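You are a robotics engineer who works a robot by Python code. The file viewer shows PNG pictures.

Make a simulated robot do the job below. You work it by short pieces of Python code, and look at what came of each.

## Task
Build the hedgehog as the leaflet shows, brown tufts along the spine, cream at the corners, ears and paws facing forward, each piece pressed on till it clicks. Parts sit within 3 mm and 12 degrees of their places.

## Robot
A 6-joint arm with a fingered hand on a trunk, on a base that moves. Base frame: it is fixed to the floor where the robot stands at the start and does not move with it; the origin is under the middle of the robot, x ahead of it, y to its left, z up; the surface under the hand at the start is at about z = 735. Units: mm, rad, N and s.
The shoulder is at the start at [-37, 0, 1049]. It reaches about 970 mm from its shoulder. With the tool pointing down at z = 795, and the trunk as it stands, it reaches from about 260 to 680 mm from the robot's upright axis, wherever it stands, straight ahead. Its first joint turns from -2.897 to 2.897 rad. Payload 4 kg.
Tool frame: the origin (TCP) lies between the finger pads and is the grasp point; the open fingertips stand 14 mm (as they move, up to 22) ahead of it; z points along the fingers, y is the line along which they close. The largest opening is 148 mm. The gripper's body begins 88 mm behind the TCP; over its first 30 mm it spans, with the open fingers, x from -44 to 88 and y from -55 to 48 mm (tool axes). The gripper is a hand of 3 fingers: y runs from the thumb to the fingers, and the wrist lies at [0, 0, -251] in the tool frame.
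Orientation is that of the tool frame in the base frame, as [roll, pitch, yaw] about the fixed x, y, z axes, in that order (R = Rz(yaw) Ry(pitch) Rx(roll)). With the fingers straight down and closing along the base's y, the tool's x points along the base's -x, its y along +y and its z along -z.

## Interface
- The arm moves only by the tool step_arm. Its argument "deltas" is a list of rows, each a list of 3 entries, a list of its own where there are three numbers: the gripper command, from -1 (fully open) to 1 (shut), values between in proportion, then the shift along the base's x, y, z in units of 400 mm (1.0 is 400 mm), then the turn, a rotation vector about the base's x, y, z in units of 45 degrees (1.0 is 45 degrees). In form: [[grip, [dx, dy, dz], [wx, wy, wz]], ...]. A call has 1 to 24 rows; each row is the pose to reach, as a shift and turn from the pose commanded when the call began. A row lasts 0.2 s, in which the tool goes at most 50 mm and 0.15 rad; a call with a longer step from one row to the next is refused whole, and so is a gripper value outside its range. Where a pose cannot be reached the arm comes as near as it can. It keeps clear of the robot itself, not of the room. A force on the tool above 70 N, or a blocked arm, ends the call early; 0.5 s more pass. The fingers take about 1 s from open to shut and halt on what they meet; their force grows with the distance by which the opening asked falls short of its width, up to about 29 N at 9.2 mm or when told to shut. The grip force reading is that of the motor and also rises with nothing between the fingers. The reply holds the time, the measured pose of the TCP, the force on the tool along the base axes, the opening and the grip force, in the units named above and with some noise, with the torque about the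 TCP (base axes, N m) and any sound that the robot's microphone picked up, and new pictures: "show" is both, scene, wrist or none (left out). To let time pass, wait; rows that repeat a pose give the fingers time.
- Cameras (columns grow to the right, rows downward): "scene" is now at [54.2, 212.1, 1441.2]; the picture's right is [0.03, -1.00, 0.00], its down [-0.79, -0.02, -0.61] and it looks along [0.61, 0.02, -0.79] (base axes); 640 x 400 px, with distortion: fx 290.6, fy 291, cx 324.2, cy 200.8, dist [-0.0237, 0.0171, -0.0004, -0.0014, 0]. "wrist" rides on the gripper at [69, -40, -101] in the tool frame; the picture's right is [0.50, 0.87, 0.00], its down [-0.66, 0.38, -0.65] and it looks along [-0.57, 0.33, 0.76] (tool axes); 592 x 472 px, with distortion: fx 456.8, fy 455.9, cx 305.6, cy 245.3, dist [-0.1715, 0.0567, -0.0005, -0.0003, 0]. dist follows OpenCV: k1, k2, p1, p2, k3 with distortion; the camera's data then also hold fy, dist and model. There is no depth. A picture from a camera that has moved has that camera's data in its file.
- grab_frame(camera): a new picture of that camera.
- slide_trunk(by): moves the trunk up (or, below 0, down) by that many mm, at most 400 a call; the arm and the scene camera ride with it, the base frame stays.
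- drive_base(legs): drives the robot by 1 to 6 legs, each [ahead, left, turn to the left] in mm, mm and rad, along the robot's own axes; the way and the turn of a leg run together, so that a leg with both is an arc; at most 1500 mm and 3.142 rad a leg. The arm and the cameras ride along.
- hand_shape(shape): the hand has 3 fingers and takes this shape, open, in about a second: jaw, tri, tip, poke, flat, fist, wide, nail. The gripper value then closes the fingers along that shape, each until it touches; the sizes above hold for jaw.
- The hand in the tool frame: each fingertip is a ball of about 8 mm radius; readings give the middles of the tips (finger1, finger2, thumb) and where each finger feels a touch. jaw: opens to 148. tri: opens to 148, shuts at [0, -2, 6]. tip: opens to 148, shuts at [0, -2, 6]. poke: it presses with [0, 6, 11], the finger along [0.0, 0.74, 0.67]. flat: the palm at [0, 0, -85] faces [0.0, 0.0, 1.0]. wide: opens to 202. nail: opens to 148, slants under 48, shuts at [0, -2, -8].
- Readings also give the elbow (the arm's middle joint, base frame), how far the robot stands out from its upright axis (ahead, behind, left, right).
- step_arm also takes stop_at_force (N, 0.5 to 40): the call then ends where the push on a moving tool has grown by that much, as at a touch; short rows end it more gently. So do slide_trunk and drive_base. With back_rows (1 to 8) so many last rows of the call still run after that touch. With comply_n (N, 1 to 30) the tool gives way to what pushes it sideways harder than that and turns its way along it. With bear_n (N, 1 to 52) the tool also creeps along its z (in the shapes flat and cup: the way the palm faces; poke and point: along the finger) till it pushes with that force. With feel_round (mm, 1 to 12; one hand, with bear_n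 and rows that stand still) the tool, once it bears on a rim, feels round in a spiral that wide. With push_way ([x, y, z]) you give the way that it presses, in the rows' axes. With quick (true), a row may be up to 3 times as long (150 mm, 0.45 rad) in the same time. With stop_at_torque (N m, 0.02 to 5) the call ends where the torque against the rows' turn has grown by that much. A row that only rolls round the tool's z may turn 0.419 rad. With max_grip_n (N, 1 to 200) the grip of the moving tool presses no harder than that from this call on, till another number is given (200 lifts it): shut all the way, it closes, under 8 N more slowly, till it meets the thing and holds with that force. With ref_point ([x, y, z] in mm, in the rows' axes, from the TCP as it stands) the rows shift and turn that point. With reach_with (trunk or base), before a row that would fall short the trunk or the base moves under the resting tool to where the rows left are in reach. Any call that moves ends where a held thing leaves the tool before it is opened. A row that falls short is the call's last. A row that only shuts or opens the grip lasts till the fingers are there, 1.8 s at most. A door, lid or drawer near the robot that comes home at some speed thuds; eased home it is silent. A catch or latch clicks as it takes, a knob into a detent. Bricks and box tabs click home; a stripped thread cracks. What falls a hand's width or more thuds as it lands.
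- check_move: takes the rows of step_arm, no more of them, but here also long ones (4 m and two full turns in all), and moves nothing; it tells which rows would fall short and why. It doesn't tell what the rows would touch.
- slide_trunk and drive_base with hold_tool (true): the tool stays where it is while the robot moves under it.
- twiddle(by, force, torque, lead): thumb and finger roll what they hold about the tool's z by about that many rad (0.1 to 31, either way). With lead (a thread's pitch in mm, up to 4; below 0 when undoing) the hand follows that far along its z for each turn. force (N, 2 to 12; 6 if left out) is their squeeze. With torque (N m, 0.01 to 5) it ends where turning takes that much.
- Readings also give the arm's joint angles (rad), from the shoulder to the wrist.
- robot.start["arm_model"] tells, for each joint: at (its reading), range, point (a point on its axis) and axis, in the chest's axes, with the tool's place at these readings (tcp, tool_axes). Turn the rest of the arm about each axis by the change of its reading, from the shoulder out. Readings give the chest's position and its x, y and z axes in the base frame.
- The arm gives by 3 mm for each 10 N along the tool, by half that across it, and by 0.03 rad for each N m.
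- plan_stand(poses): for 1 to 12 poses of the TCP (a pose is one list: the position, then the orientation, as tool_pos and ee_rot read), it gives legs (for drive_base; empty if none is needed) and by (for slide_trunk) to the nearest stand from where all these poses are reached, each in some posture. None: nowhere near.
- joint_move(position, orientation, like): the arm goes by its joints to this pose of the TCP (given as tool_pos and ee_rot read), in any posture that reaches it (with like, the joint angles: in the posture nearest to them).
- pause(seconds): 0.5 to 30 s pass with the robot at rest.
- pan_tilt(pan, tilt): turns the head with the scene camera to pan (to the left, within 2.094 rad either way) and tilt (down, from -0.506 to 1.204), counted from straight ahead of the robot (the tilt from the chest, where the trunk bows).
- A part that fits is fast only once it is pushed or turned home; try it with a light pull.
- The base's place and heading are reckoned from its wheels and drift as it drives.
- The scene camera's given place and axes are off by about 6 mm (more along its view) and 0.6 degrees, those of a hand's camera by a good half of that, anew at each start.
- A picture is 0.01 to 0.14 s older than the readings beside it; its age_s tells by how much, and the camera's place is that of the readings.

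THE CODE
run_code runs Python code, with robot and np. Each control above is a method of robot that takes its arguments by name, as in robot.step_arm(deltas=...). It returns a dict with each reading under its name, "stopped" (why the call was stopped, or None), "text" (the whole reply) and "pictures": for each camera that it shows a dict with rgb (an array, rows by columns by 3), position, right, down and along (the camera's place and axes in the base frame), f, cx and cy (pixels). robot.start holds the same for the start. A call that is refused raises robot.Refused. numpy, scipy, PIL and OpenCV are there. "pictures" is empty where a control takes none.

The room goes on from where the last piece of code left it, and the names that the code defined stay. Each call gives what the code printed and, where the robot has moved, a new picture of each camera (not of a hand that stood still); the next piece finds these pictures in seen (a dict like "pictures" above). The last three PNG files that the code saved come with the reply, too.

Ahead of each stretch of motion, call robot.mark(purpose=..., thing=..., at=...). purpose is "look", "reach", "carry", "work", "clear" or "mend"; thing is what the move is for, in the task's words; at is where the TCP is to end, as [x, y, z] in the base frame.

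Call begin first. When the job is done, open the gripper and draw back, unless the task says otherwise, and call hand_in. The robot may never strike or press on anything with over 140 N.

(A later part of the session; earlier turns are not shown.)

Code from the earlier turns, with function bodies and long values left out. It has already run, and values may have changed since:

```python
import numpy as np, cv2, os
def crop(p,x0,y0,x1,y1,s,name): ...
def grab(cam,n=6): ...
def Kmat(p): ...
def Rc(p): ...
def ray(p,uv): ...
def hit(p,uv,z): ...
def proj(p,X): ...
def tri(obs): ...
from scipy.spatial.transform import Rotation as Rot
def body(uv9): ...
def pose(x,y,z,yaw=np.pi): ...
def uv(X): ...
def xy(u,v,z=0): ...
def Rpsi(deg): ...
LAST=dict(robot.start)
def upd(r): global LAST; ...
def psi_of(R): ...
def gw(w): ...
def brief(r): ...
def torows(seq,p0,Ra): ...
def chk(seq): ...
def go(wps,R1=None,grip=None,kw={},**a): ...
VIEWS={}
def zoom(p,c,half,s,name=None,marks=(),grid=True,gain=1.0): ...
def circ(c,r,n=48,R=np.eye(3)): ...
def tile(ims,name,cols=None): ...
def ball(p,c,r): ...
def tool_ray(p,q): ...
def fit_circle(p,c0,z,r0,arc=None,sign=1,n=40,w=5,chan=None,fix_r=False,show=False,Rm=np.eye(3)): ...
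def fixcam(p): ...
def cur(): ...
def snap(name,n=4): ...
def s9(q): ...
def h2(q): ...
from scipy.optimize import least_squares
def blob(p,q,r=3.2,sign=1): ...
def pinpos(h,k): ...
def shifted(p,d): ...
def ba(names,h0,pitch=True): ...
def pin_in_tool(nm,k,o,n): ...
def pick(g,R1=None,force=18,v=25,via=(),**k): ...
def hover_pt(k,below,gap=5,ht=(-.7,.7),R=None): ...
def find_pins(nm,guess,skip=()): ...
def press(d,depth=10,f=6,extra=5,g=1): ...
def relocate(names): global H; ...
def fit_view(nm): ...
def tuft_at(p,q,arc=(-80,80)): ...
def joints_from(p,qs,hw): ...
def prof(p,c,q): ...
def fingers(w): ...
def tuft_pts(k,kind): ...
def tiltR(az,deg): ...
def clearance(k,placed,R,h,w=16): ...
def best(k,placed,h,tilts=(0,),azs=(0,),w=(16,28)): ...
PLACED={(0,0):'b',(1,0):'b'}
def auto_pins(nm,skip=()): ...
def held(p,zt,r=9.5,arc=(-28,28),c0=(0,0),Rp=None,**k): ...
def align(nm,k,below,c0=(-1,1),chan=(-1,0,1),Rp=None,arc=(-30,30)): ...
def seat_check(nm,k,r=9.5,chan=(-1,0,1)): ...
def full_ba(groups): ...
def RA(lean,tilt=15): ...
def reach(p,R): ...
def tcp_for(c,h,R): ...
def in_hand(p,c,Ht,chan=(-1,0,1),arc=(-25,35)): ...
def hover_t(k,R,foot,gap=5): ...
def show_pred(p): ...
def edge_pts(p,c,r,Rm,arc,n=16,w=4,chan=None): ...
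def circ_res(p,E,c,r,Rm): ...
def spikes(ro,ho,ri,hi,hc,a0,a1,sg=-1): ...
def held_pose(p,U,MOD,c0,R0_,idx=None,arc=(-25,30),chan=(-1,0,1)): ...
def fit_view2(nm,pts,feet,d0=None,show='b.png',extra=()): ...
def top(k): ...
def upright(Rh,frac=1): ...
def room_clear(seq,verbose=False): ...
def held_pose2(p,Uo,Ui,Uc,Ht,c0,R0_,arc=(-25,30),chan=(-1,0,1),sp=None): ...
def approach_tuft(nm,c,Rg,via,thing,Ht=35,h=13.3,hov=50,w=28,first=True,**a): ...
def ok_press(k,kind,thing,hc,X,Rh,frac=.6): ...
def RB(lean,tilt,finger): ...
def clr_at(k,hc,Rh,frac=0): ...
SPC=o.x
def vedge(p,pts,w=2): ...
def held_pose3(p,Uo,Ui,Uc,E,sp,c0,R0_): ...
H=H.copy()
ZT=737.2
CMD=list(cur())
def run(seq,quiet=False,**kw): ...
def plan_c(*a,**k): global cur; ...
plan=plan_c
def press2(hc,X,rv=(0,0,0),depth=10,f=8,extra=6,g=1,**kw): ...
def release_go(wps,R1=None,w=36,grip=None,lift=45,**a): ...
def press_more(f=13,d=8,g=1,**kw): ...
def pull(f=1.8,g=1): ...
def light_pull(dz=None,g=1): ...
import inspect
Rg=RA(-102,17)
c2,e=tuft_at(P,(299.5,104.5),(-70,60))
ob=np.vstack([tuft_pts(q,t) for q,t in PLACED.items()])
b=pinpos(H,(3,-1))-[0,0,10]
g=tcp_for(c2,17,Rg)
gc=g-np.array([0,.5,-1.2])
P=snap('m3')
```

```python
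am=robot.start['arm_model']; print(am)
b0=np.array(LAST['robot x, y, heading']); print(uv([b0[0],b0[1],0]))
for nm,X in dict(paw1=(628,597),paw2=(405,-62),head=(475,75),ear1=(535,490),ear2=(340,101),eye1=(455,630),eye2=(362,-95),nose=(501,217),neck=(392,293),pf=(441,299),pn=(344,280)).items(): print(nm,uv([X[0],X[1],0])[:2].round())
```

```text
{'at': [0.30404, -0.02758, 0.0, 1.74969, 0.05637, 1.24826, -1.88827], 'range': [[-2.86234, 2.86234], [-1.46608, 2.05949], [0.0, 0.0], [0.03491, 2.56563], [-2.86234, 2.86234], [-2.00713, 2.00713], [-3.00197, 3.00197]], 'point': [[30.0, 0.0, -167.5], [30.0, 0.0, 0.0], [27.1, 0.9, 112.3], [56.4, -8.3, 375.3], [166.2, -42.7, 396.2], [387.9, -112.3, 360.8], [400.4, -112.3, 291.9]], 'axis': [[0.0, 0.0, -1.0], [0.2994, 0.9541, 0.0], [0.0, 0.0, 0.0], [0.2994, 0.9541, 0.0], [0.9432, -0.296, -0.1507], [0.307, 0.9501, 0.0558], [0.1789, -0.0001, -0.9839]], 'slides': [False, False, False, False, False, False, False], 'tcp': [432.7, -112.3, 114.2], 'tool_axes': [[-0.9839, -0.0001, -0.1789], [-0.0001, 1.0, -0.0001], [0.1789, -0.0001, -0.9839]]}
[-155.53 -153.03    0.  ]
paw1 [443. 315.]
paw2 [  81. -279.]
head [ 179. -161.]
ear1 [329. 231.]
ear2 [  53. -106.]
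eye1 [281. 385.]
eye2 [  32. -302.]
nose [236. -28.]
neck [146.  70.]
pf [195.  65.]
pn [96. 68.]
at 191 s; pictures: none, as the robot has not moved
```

```python
AM={k:np.array(v,float) for k,v in am.items()}
def fk(q):
    Rr=np.eye(3); t=np.zeros(3)
    for i in range(7):
        if i==2: continue
        Ri=Rot.from_rotvec(AM['axis'][i]/np.linalg.norm(AM['axis'][i])*(q[i]-AM['at'][i])).as_matrix(); ti=AM['point'][i]-Ri@AM['point'][i]
        t=t+Rr@ti; Rr=Rr@Ri
    return Rr@AM['tcp']+t,Rr@AM['tool_axes'].T
Cp=np.array(LAST['chest position']); Ca=np.array(LAST['chest axes']).T
pp,RR=fk(LAST['joint angles']); print(Cp+Ca@pp,LAST['tool_pos'],psi_of(Ca@RR))
Rb=Rot.from_euler('z',b0[2]).as_matrix(); CREL=Rb.T@(Cp-[b0[0],b0[1],0]); AREL=Rb.T@Ca; print(CREL,AREL)
def ik(p,R,base,q0=None):
    Rb=Rot.from_euler('z',base[2]).as_matrix(); Cp=np.array([base[0],base[1],0])+Rb@CREL; Ca=Rb@AREL
    pl=Ca.T@(np.array(p)-Cp); Rl=Ca.T@R; az=np.degrees(np.arctan2(p[1]-Cp[1],p[0]-Cp[0])); d=(psi_of(R)-az+270)%360-270
    q0=np.array([-np.radians(az)+base[2],.3,0,1.9,0,.8,-np.radians(d+90)]) if q0 is None else np.array(q0,float)
    def res(x):
        q=np.insert(x,2,0); a,b=fk(q); return np.r_[a-pl,300*Rot.from_matrix(b@Rl.T).as_rotvec()]
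    o=least_squares(res,np.delete(q0,2)); q=np.insert(o.x,2,0)
    return q.round(2), round(float(np.abs(o.fun).max()),1)
print(ik(LAST['tool_pos'],cur()[1],b0),LAST['joint angles'])
T={'cr4':(tcp_for(b,20,RA(236,10))+[0,0,15],RA(236,10)),'paw1':((628,597,750),Rpsi(-60)),'paw2':((405,-62,750),Rpsi(-90)),'pn':((344,280,770),Rpsi(-90)),'pn+':((344,280,850),Rpsi(-90)),'ear2':((340,101,760),Rpsi(-90)),'ear2+':((340,101,860),Rpsi(-90)),'eye2':((362,-95,750),Rpsi(-90)),'eye1':((455,630,750),Rpsi(-60)),'head':((392,293,880),Rpsi(-90))}
for u,v in((-200,40),(-215,60),(-230,60),(-200,90)):
    B=np.r_[xy(u,v,0)[:2],b0[2]]; print(u,v)
    for k,(p_,R_) in T.items(): print('   ',k,*ik(p_,R_,B))
```

```text
[741.16 -11.47 761.81] [742.1, -11.4, 762.8] 168.10571586210884
[ -65.48    1.72 1054.3 ] [[ 0.98 -0.    0.18]
 [ 0.    1.    0.  ]
 [-0.18  0.    0.98]]
(array([0.37, 0.87, 0.  , 1.28, 0.49, 0.87, 1.32]), 0.0) [0.372, 0.866, 0.0, 1.283, 0.487, 0.864, 1.316]
-200 40
    cr4 [-0.19  0.09  0.    2.41  0.19  0.31  2.4 ] 0.0
    paw1 [-0.37  1.37  0.    0.21 -0.07  1.38  0.09] 4.9
    paw2 [ 0.8   0.61  0.    2.    0.31  0.43 -0.84] 0.0
    pn [-0.07  0.36  0.    2.4  -0.06  0.21  0.36] 0.0
    pn+ [-0.07  0.12  0.    2.39 -0.03  0.45  0.33] 0.0
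    ear2 [ 0.48  0.4   0.    2.42  0.48  0.18 -0.71] 0.0
    ear2+ [ 0.51  0.1   0.    2.41  0.19  0.48 -0.44] 0.0
    eye2 [ 0.91  0.6   0.    2.05  0.37  0.4  -1.02] 0.0
    eye1 [-0.58  0.88  0.    1.28 -0.13  0.83  0.37] 0.0
    head [-0.07  0.14  0.    2.21 -0.02  0.61  0.31] 0.0
-215 60
    cr4 [-0.12  0.11  0.    2.38  0.25  0.34  2.28] 0.0
    paw1 [-0.34  1.37  0.    0.21 -0.06  1.37  0.05] 8.8
    paw2 [ 0.8   0.64  0.    1.91  0.28  0.48 -0.82] 0.0
    pn [-0.01  0.37  0.    2.35 -0.01  0.24  0.24] 0.0
    pn+ [-0.01  0.15  0.    2.34 -0.    0.47  0.24] 0.0
    ear2 [ 0.51  0.43  0.    2.35  0.4   0.23 -0.66] 0.0
    ear2+ [ 0.54  0.15  0.    2.34  0.19  0.51 -0.46] 0.0
    eye2 [ 0.91  0.63  0.    1.97  0.33  0.45 -0.97] 0.0
    eye1 [-0.54  0.88  0.    1.27 -0.12  0.83  0.32] 0.0
    head [-0.01  0.17  0.    2.17 -0.    0.63  0.24] 0.0
-230 60
    cr4 [-0.11  0.14  0.    2.33  0.24  0.36  2.28] 0.0
    paw1 [-0.33  1.37  0.    0.21 -0.06  1.35  0.05] 16.7
    paw2 [ 0.78  0.65  0.    1.87  0.26  0.5  -0.78] 0.0
    pn [-0.01  0.39  0.    2.3  -0.    0.27  0.24] 0.0
    pn+ [-0.01  0.17  0.    2.3  -0.    0.49  0.24] 0.0
    ear2 [ 0.49  0.44  0.    2.31  0.34  0.25 -0.59] 0.0
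    ear2+ [ 0.52  0.17  0.    2.3   0.18  0.53 -0.43] 0.0
    eye2 [ 0.89  0.64  0.    1.93  0.31  0.47 -0.93] 0.0
    eye1 [-0.52  0.92  0.    1.2  -0.12  0.87  0.3 ] 0.0
    head [-0.01  0.2   0.    2.12 -0.    0.65  0.24] 0.0
-200 90
    cr4 [-0.02  0.08  0.    2.43  0.34  0.34  2.1 ] 0.0
    paw1 [-0.31  1.22  0.    0.51 -0.06  1.24  0.03] 0.0
    paw2 [ 0.87  0.67  0.    1.87  0.28  0.51 -0.88] 0.0
    pn [0.08 0.36 0.   2.4  0.07 0.21 0.08] 0.0
    pn+ [0.09 0.12 0.   2.39 0.04 0.45 0.11] 0.0
    ear2 [ 0.61  0.44  0.    2.34  0.44  0.24 -0.8 ] 0.0
    ear2+ [ 0.64  0.16  0.    2.33  0.22  0.52 -0.59] 0.0
    eye2 [ 0.98  0.67  0.    1.91  0.32  0.49 -1.03] 0.0
    eye1 [-0.51  0.82  0.    1.42 -0.13  0.75  0.3 ] 0.0
    head [0.07 0.14 0.   2.21 0.02 0.61 0.14] 0.0
at 191 s; pictures: none, as the robot has not moved
```

```python
Rp=RA(236,12); dv=np.array(xy(-198,85,0))-np.array([b0[0],b0[1],0]); dv[2]=0
hvp=tcp_for(b,20,Rp); hvp[2]=895
seq=plan([CMD[0]-55*CMD[1][:,2],xy(250,-380,870),hvp-dv],Rp,None,v=45,round_=80,rot_span=(.3,1))
cl=room_clear(seq); t=chk(seq); assert cl>20 and 'fall short' not in t
robot.mark(purpose='carry',thing='cream tuft',at=list(hvp)); r=run(seq)
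assert not r['stopped']
leg=Rot.from_euler('z',-b0[2]).apply(dv); print(leg)
P=snap('m4')
r=upd(robot.drive_base(legs=[[float(leg[0]),float(leg[1]),0.]])); CMD[:]=list(cur()); brief(r); print(r['robot x, y, heading'])
P=snap('m5'); show_pred(P); zoom(P,(308,215),75,6,'a.png',gain=1.7)
```

```text
{'fingers-leaf': 31, 'hand-leaf': 26, 'cam-leaf': 68, 'cam-sill': 30, 'fore-leaf': 59}
14 rows; every row is in reach
194.6 | [441.5, 122.9, 896.0] | wrist_for [0.0, -0.3, 0.0] | moment [-0.03, -0.03, -0.02] | gripper_w 17.3 | finger_fo 17.9 | fingertip [[14.2, 8.1, 5.4], [-12.2, 7.8, 4.6], [-0.4, -14.0, 4.5]] | joint ang [-0.019, -0.03, 0.0, 2.435, 0.337, 0.421, 2.112] | psi 146.3 z [ 0.115  0.174 -0.978]
   >> None ['touch: [[8.5, 5.6, 5.1], [-8.0, 4.9, 4.7], [-0.6, -9.0, 3.2]]', "joints allow a turn about the tool's z of: [0.873, -5.061]", 'stops so far: 1']
   e [ 1.44 -0.68  1.  ]
[-41.28 238.24   0.  ]
197.4 | [345.2, 345.1, 893.9] | wrist_for [0.2, -0.2, 0.2] | moment [0.01, -0.02, 0.04] | gripper_w 17.4 | finger_fo 18.0 | fingertip [[14.2, 8.1, 5.4], [-12.2, 7.8, 4.6], [-0.4, -14.0, 4.5]] | joint ang [-0.017, -0.028, 0.0, 2.431, 0.344, 0.424, 2.101] | psi 146.5 z [ 0.114  0.175 -0.978]
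   >> None ['touch: [[8.7, 5.9, 4.3], [-8.1, 4.8, 5.0], [0.2, -9.2, 3.0]]', 'stops so far: 1']
[54.1, 232.5, 0.232]
at 197 s; pictures: scene, wrist, b.png, a.png
```

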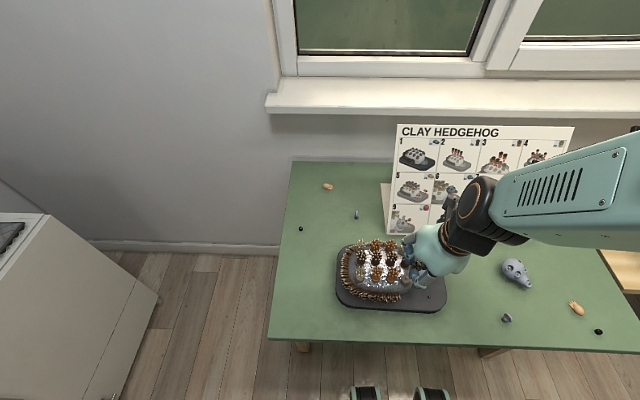

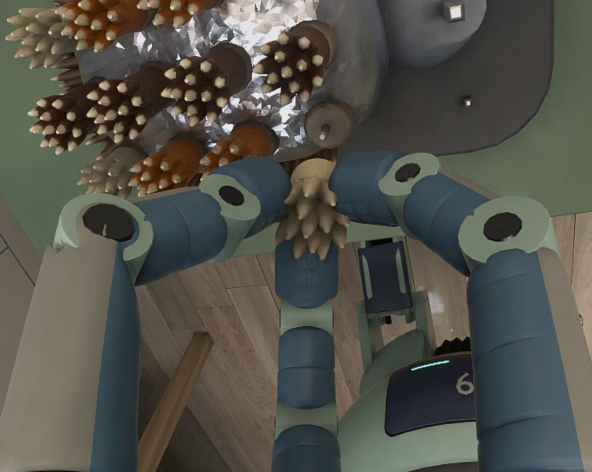

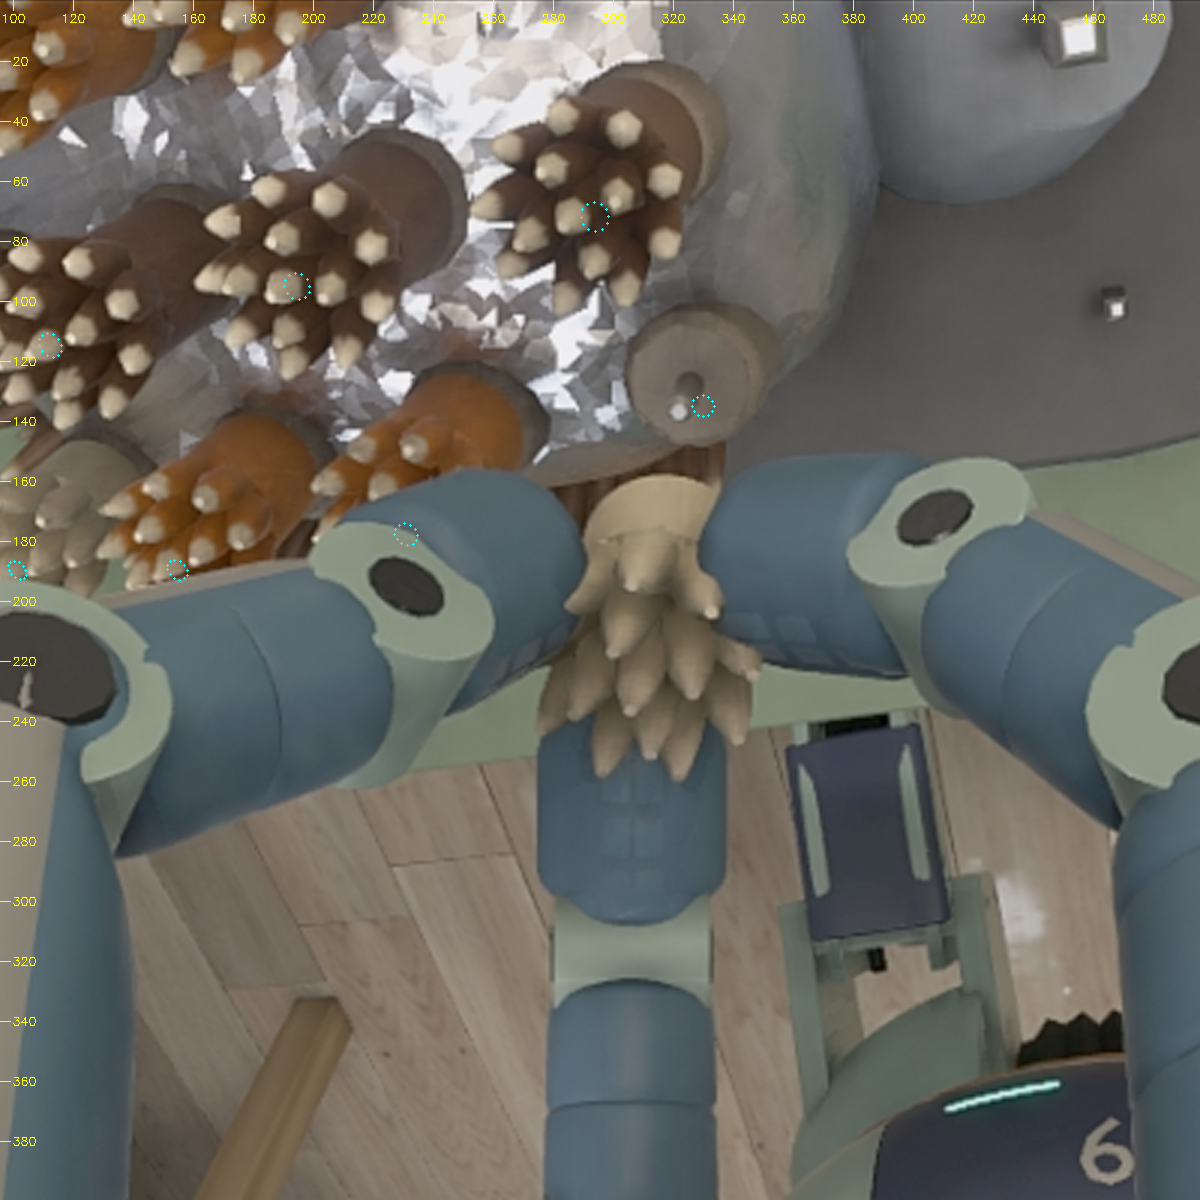

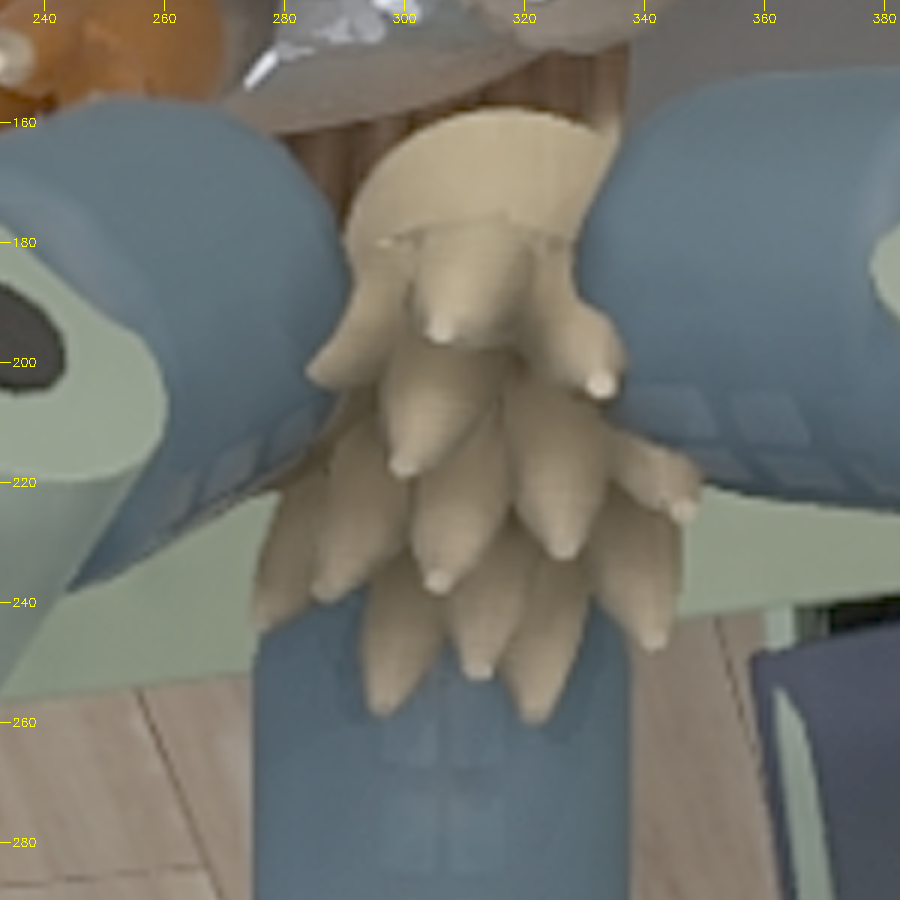

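```python
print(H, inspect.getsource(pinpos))
zoom(P,(300,110),60,7,'b.png',gain=1.3)
hc,Rh=held_pose3(P,[(306,194.5),(332.5,203.5),(346.5,224.5),(341.5,246),(322,259),(296.5,258),(275.5,244),(285,202.5)],[(300,217),(326.5,231),(312,251.5),(286.5,238.5)],(305.8,236.7),[(x,y) for x,y in((296,168),(300,164),(305,160.5),(310,158.5),(315,157.7),(320,157.7),(325,158.3),(330,160))],SPC[:5],P['tcp']+P['Rt']@[0,0,26],np.eye(3))
print(np.degrees(np.arccos(-Rh[:,2]@P['Rt'][:,2])))
```

```text
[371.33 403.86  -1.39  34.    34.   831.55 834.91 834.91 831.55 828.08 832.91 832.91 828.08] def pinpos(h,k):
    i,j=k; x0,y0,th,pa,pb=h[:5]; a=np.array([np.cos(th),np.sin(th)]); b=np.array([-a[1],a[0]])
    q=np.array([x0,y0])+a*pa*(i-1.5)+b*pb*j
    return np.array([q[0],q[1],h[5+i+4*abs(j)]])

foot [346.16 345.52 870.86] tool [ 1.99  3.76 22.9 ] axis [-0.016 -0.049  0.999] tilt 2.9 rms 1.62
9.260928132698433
at 197 s; pictures: b.png, a.png
```

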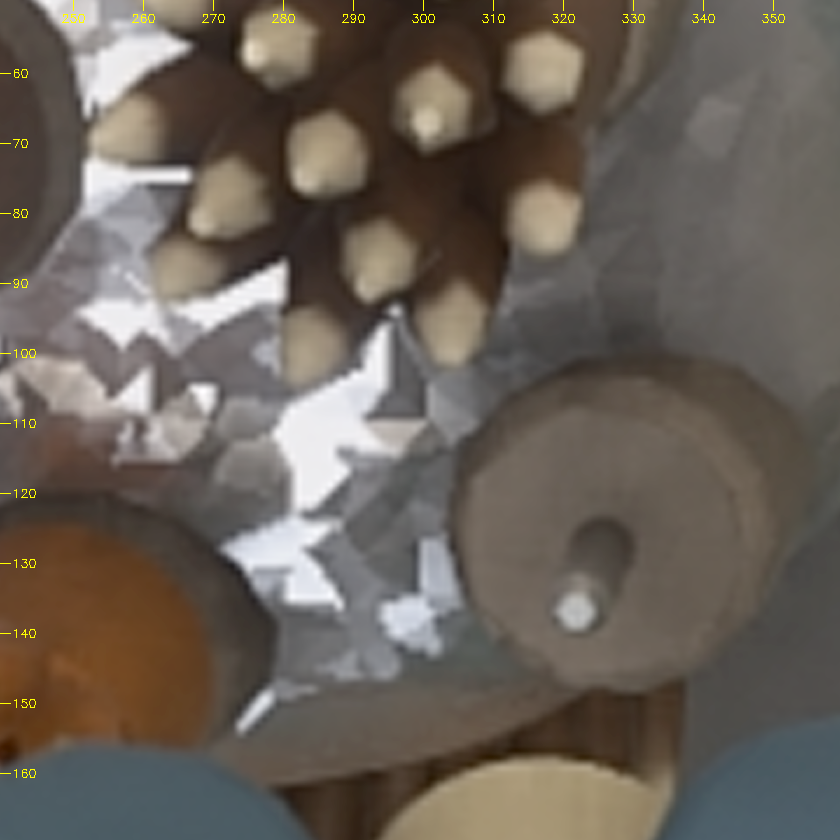

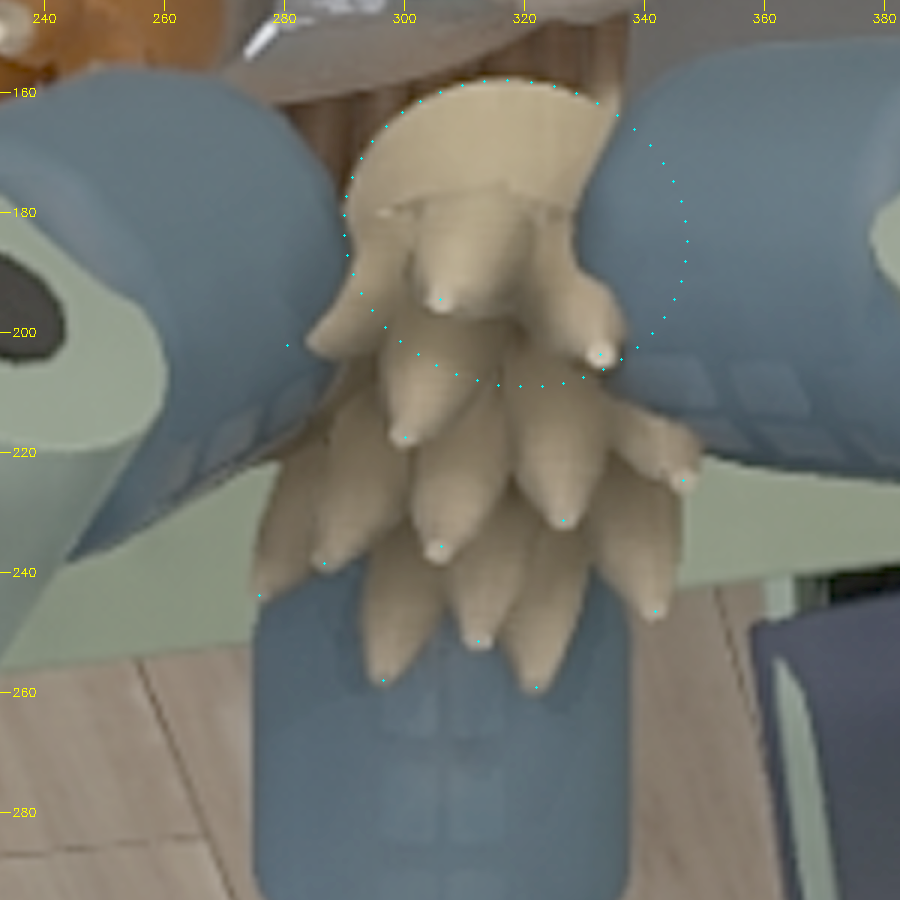

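```python
hc,Rh=held_pose3(P,[(306,194.5),(332.5,203.5),(346.5,224.5),(341.5,246),(322,259),(296.5,258),(275.5,244)],[(300,217),(326.5,231),(312,251.5),(286.5,238.5)],(305.8,236.7),[(x,y) for x,y in((296,168),(300,164),(305,160.5),(310,158.5),(315,157.7),(320,157.7),(325,158.3),(330,160))],SPC[:5],P['tcp']+P['Rt']@[0,0,26],np.eye(3))
f=fit_view2('m5',[(pinpos(H,(3,-1)),(321.8,136.7)),(top((3,0)),(285,74.3)),(top((2,0)),(188,98)),(top((1,-1)),(152.5,191))],[((3,0),(-60,60)),((2,0),(-60,60)),((1,0),(-50,20)),((2,-1),(-60,50)),((1,-1),(-60,50))])
for k in[(3,-1),(3,0),(3,1),(0,0),(0,-1)]: print(k,pinpos(H,k),f(pinpos(H,k))-pinpos(H,k))
```

```text
foot [346.24 345.48 871.03] tool [ 2.07  3.72 22.73] axis [-0.014 -0.048  0.999] tilt 2.9 rms 0.52
view off [ 1.33 -2.62  1.49] [-0.97  0.29  0.1 ] pt res [[-0.3, -0.9], [0.2, 0.3], [-0.7, -0.1], [-4.1, 0.2]] rms 2.39
(3, -1) [347.14 347.54 828.08] [-0.98  3.75 -1.4 ]
(3, 0) [380.57 353.71 831.55] [-0.98  3.63 -1.12]
(3, 1) [414.01 359.87 828.08] [-0.95  3.63 -0.85]
(0, 0) [362.08 454.02 831.55] [-0.81  3.65  0.48]
(0, -1) [328.65 447.85 828.08] [-0.8   3.77  0.21]
at 197 s; pictures: a.png, b.png
```

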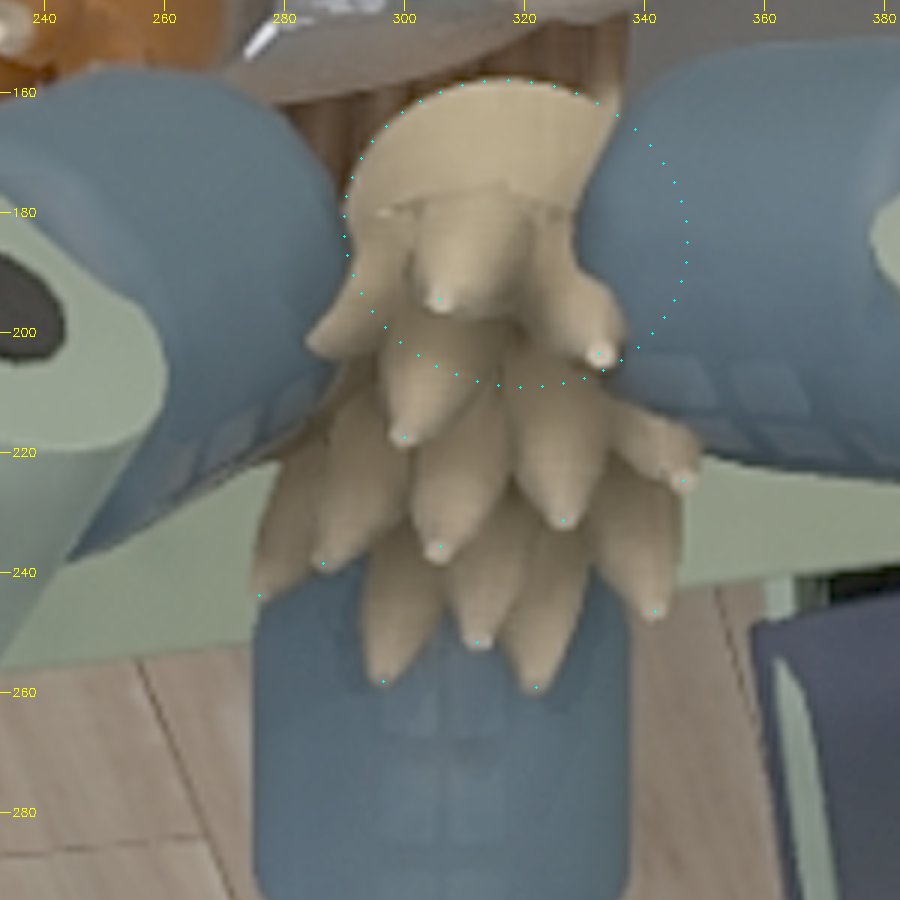

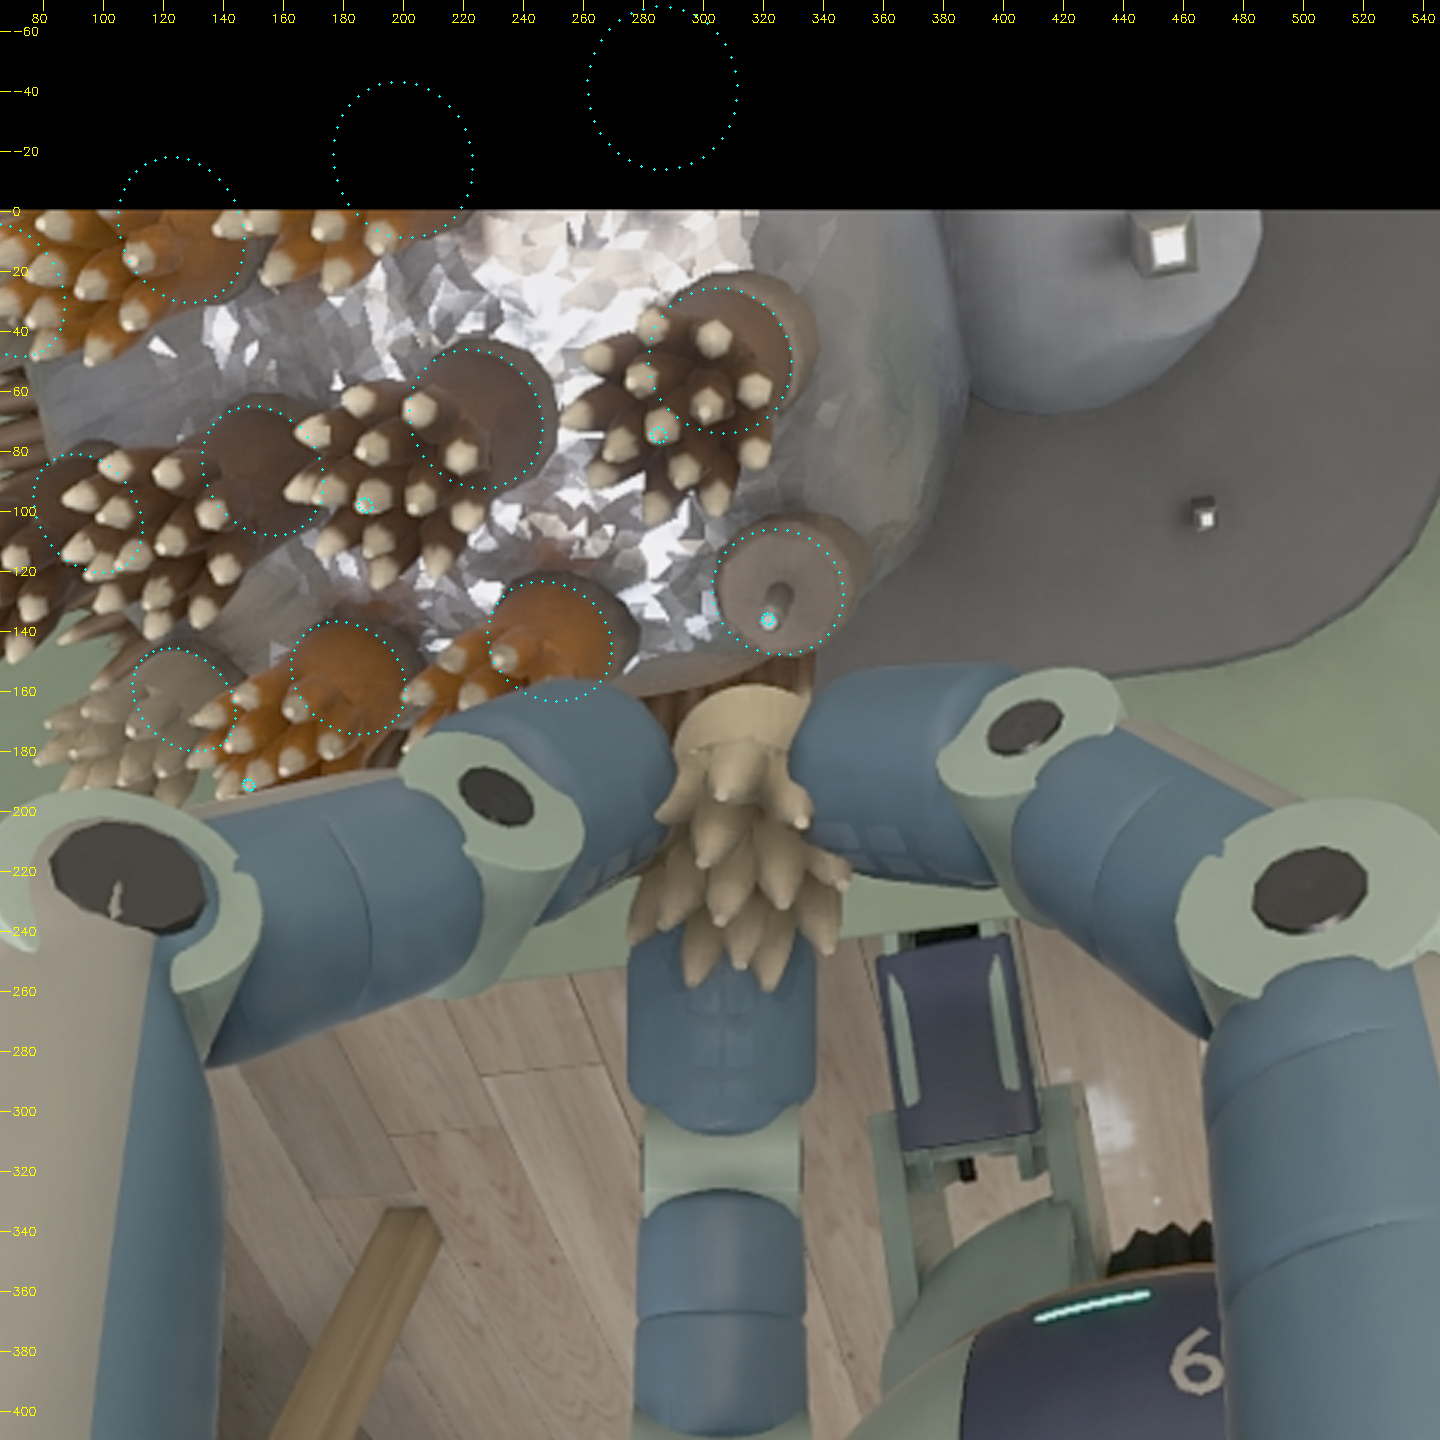

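```python
X=hit(P,(321.8,136.7),828.08); print(X-pinpos(H,(3,-1)), hit(P,(285,74.3),top((3,0))[2])-top((3,0)), hit(P,(188,98),top((2,0))[2])-top((2,0)))
H_old=np.array(H).copy(); H=np.array(H,float); H[:2]+=(X-pinpos(H,(3,-1)))[:2]
print('clear',clr_at((3,-1),hc,Rh,0),clr_at((3,-1),hc,Rh,.6))
Rr=Rot.from_rotvec(upright(Rh,.6)).as_matrix(); p0,Ra=cur()
tg=pinpos(H,(3,-1))+[0,0,5.5]+Rr@(p0-hc)
seq=plan([np.r_[tg[:2],tg[2]+18],tg],Rr@Ra,None,v=20,round_=15,rot_span=(0,.6))
robot.mark(purpose='carry',thing='cream tuft',at=list(tg)); r=run(seq)
P=snap('m6'); show_pred(P); zoom(P,(308,205),75,6,'a.png',gain=1.5,marks=[proj(P,circ(pinpos(H,(3,-1)),1.2,12)),proj(P,circ(pinpos(H,(3,-1))-[0,0,10],9.5))])
```

```text
[-0.85  3.39 -0.  ] [-0.77  2.92  0.  ] [-0.96  2.57  0.  ]
clear [1.7, 15.3, 14.9] [1.3, 14.9, 14.4]
198.1 | [343.5, 350.8, 859.0] | wrist_for [-0.3, 0.3, -0.3] | moment [0.02, -0.04, -0.01] | gripper_w 17.4 | finger_fo 17.4 | fingertip [[14.2, 8.1, 5.4], [-12.2, 7.8, 4.6], [-0.4, -14.0, 4.5]] | joint ang [-0.056, 0.079, 0.0, 2.443, 0.342, 0.311, 2.126] | psi 146.3 z [ 0.108  0.15  -0.983]
   >> None ['touch: [[9.5, 5.4, 5.2], [-7.6, 4.6, 4.8], [-0.5, -9.0, 2.7]]', "joints allow a turn about the tool's z of: [0.873, -5.061]", 'stops so far: 1']
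   e [-0.69 -0.98  2.4 ]
at 198 s; pictures: scene, wrist, b.png, a.png
```

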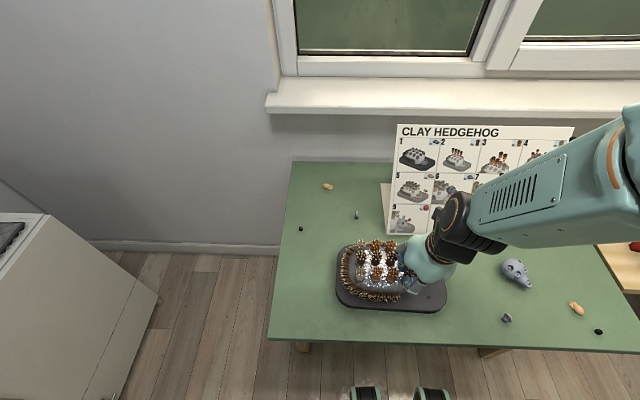

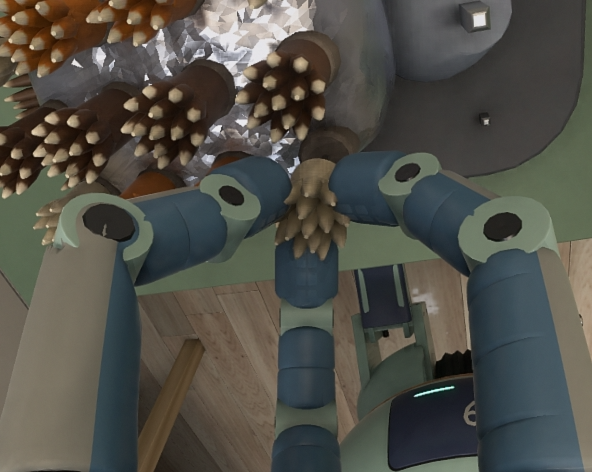

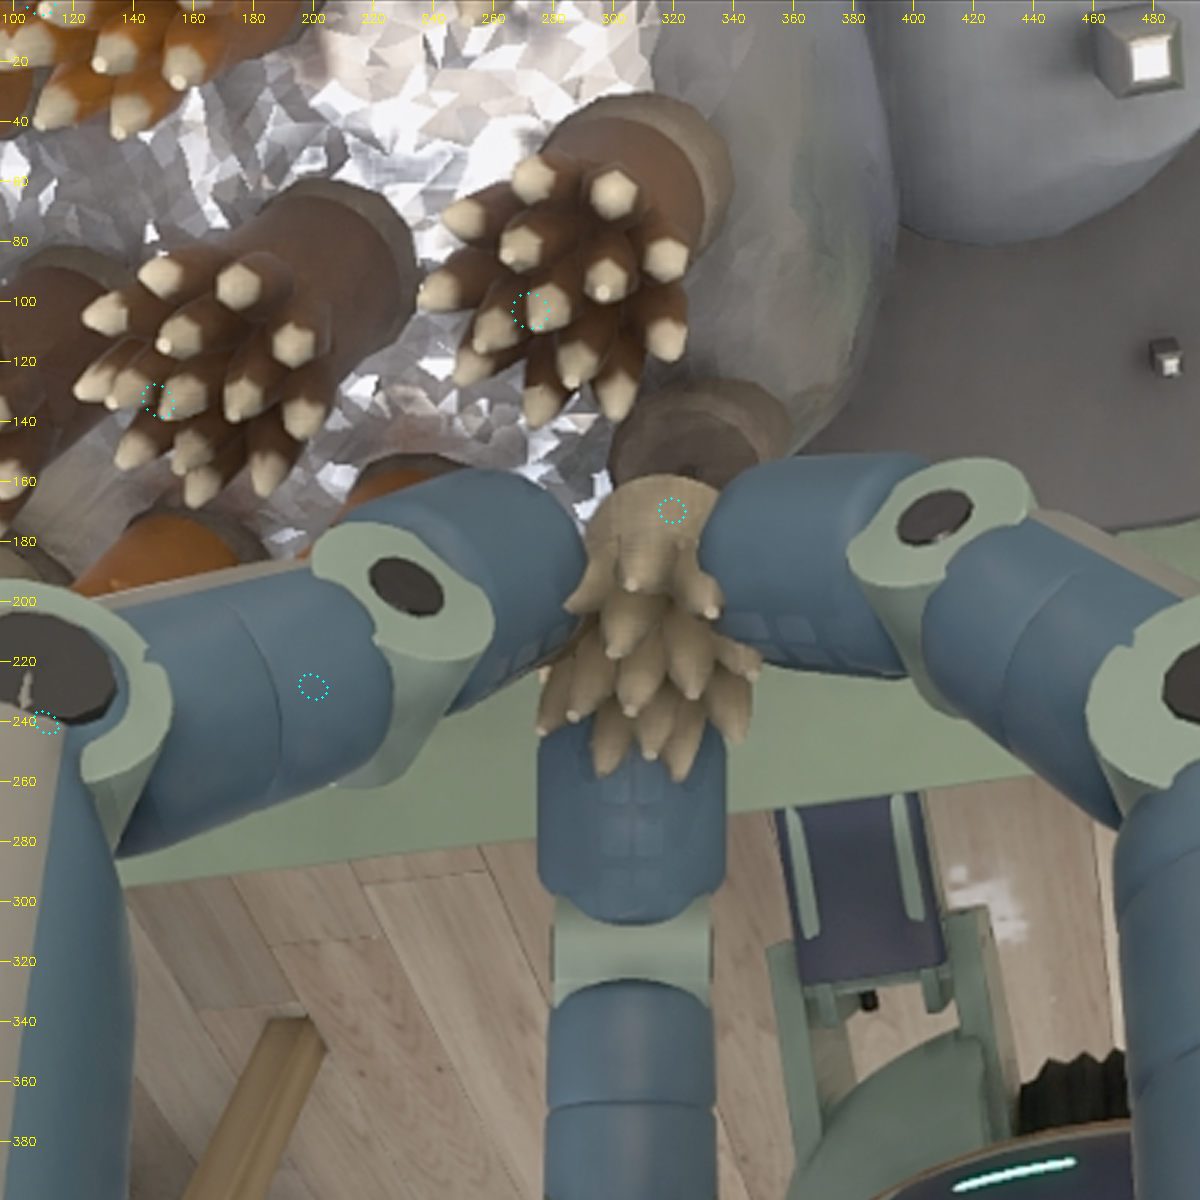

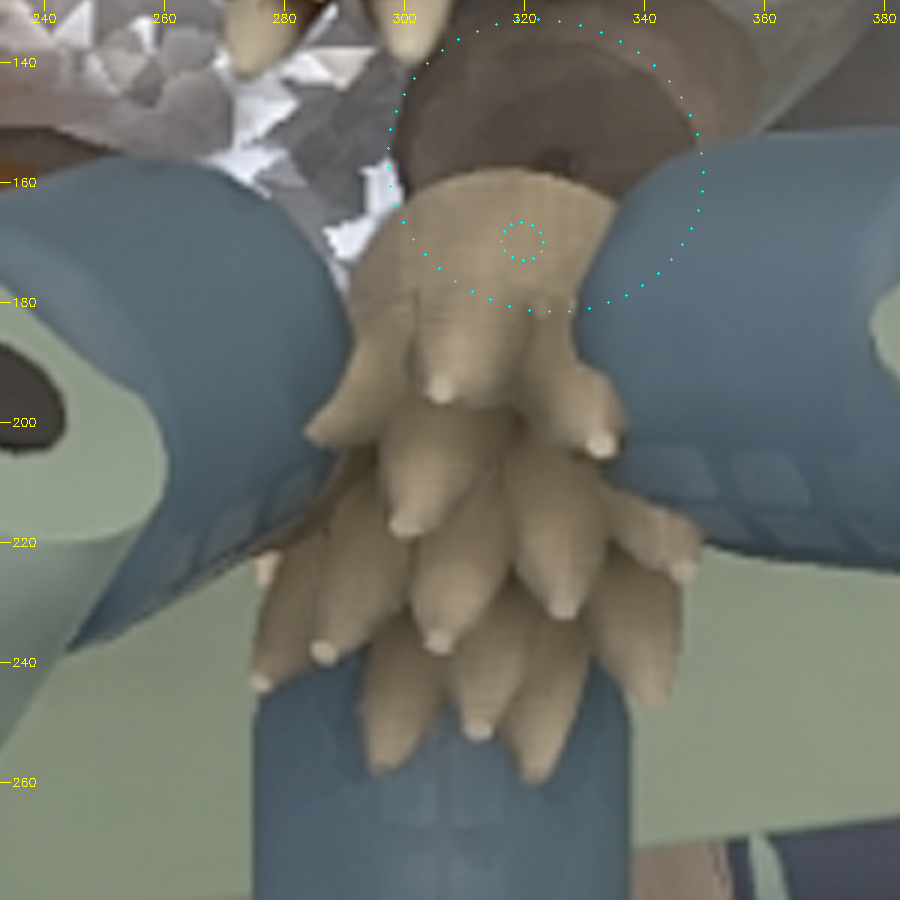

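```python
k=(3,-1); B=pinpos(H,k)-[0,0,10]
print('m5 pin base', hit(VIEWS['m5'],(325.5,128.2),B[2])-B, 'm6', hit(P,(324.8,159.6),B[2])-B)
f=fit_view2('m6',[(B,(324.8,159.6))],[((3,0),(-60,60)),((2,0),(-60,60)),((1,0),(-50,20))],show=None)
X=f(pinpos(H,k)); print(X,X-pinpos(H,k))
hc,Rh=held_pose3(P,[(306,194.5),(332.5,203.5),(346.3,224.5),(341.5,246),(322,259),(296.5,257.5),(276,243.5)],[(300.3,217.3),(326.3,231),(312.3,251.5),(286.6,238.3)],(305.8,236.5),[(x,y) for x,y in((302,163),(305,160.5),(310,158.5),(315,157.7),(320,157.7),(325,158.3),(330,160))],SPC[:5],P['tcp']+P['Rt']@[2,3.7,22.7],np.eye(3))
print(X-hc)
```

```text
m5 pin base [ 0.06 -0.07  0.  ] m6 [-0.69 -0.54  0.  ]
view off [0.95 0.49 0.47] [ 0.05  0.03 -0.15] pt res [[0.1, 0.1]] rms 1.31
[345.36 350.42 827.61] [-0.93 -0.51 -0.47]
foot [344.12 350.62 834.54] tool [ 1.86  3.86 23.23] axis [-0.011 -0.022  1.   ] tilt 1.4 rms 0.45
[ 1.24 -0.2  -6.94]
at 198 s; pictures: a.png
```

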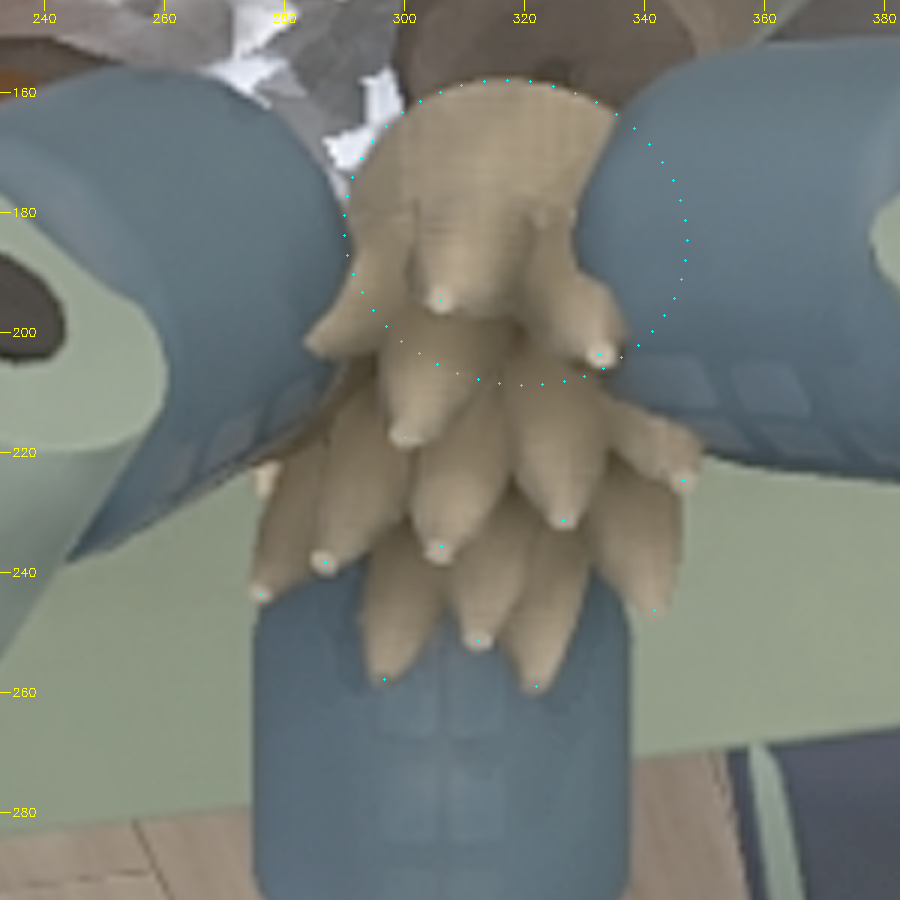

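```python
robot.mark(purpose='work',thing='cream tuft',at=list(X+[0,0,13]))
r=press2(hc,X,(0,0,0),f=9)
P=snap('m7'); zoom(P,(308,205),75,6,'a.png',gain=1.5)
```

```text
200.5 | [344.7, 350.0, 842.7] | wrist_for [3.7, 1.1, 1.4] | moment [-0.01, 0.0, -0.03] | gripper_w 18.1 | finger_fo 18.3 | fingertip [[14.2, 8.1, 5.4], [-12.4, 6.9, 4.2], [0.5, -14.6, 4.3]] | joint ang [-0.052, 0.124, 0.0, 2.449, 0.412, 0.264, 2.049] | psi 146.3 z [ 0.109  0.151 -0.983]
   >> stopped in row 10: the force on the tool changed by as much as was asked; the commanded pose now lies on the row's line, as far along as the tool got ['touch: [[10.2, 5.6, 5.1], [-8.3, 3.6, 5.5], [0.1, -9.3, 3.2]]', "joints allow a turn about the tool's z of: [0.873, -5.061]", 'heard: snap', 'stops so far: 1', "stopped in row 10: the force on the tool changed by as much as was asked; the commanded pose now lies on the row's line, as far along as the tool got"]
   e [ 0.28 -1.36  0.  ]
foot minus pin top [ 1.31 -1.11 -8.44]
at 201 s; pictures: scene, wrist, a.png
```

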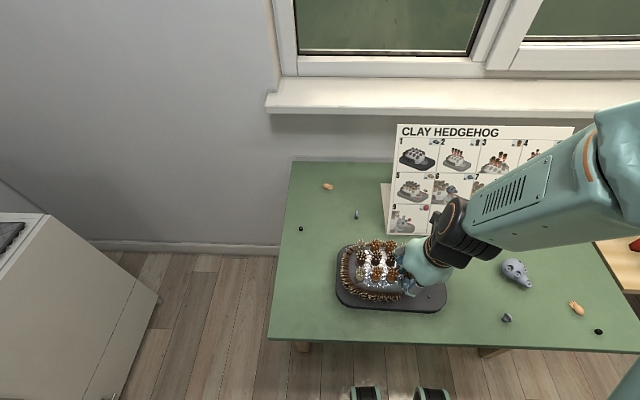

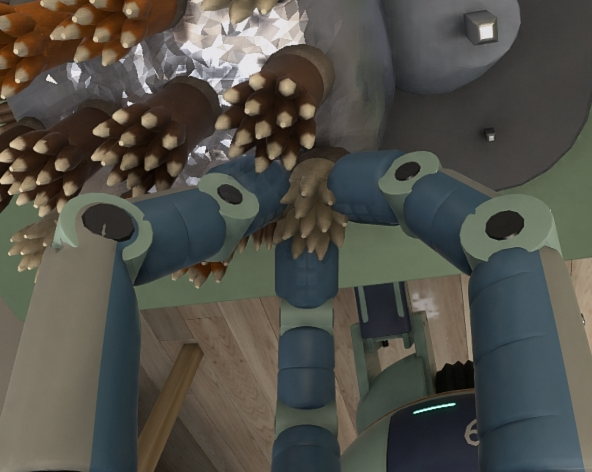

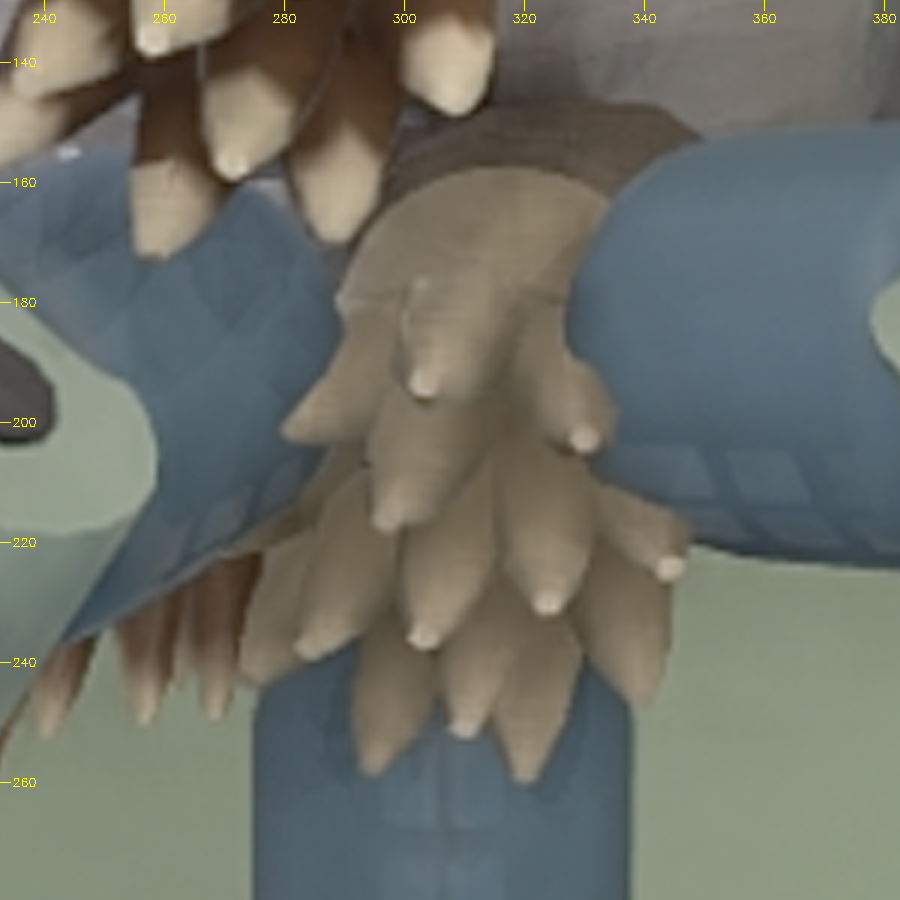

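```python
robot.mark(purpose='work',thing='cream tuft',at=list(CMD[0]+[0,0,1.5]))
r=light_pull(1.5)
if 'pop' not in r['text']: PLACED[(3,-1)]=PLACED[(3,1)]
print(PLACED)
P=snap('m8'); zoom(P,(308,205),75,6,'a.png',gain=1.5)
# paws in stored views
ims=[]
for nm,p in VIEWS.items():
    if 'Rt' not in p: continue
    for pn,X in(('paw1',(628,597,742)),('paw2',(405,-62,742))):
        d=np.array(X)-p['position']
        if d@p['along']/np.linalg.norm(d)<.7: continue
        q=proj(p,X)[0]
        if 10<q[0]<582 and 10<q[1]<462: print(nm,pn,q.round(),round(np.linalg.norm(d)))
```

```text
pull 1.5 mm: mean force [3.32, 0.92, -1.68] [0.0, 0.01, 0.0] []
{(0, 0): 'b', (1, 0): 'b', (2, 0): 'b', (3, 0): 'b', (2, 1): 'r', (1, 1): 'r', (2, -1): 'r', (1, -1): 'r', (0, -1): 'c', (0, 1): 'c', (3, 1): 'c', (3, -1): 'c'}
a1 paw1 [462. 458.] 647
a4 paw1 [284. 363.] 476
a5 paw1 [249. 380.] 446
a6 paw1 [249. 400.] 438
a7 paw1 [250. 412.] 434
a8 paw1 [250. 413.] 435
b3 paw1 [282. 405.] 450
b4 paw1 [283. 419.] 448
b5 paw1 [244. 342.] 464
c0 paw1 [243. 343.] 467
c1 paw1 [343. 431.] 390
c3 paw1 [314. 417.] 467
c4 paw1 [314. 427.] 462
d1 paw1 [172. 301.] 268
d2 paw1 [155. 384.] 239
d3 paw1 [347. 425.] 481
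d4 paw1 [349. 439.] 475
f3 paw1 [563. 410.] 397
f4 paw1 [569. 427.] 391
g1 paw1 [ 34. 436.] 508
g3 paw1 [ 59. 362.] 480
h3 paw1 [ 15. 325.] 460
j3 paw1 [520. 412.] 391
j4 paw1 [527. 410.] 388
j5 paw1 [528. 424.] 384
k12 paw2 [354. 452.] 567
m1 paw2 [245. 313.] 403
at 202 s; pictures: scene, wrist, a.png
```

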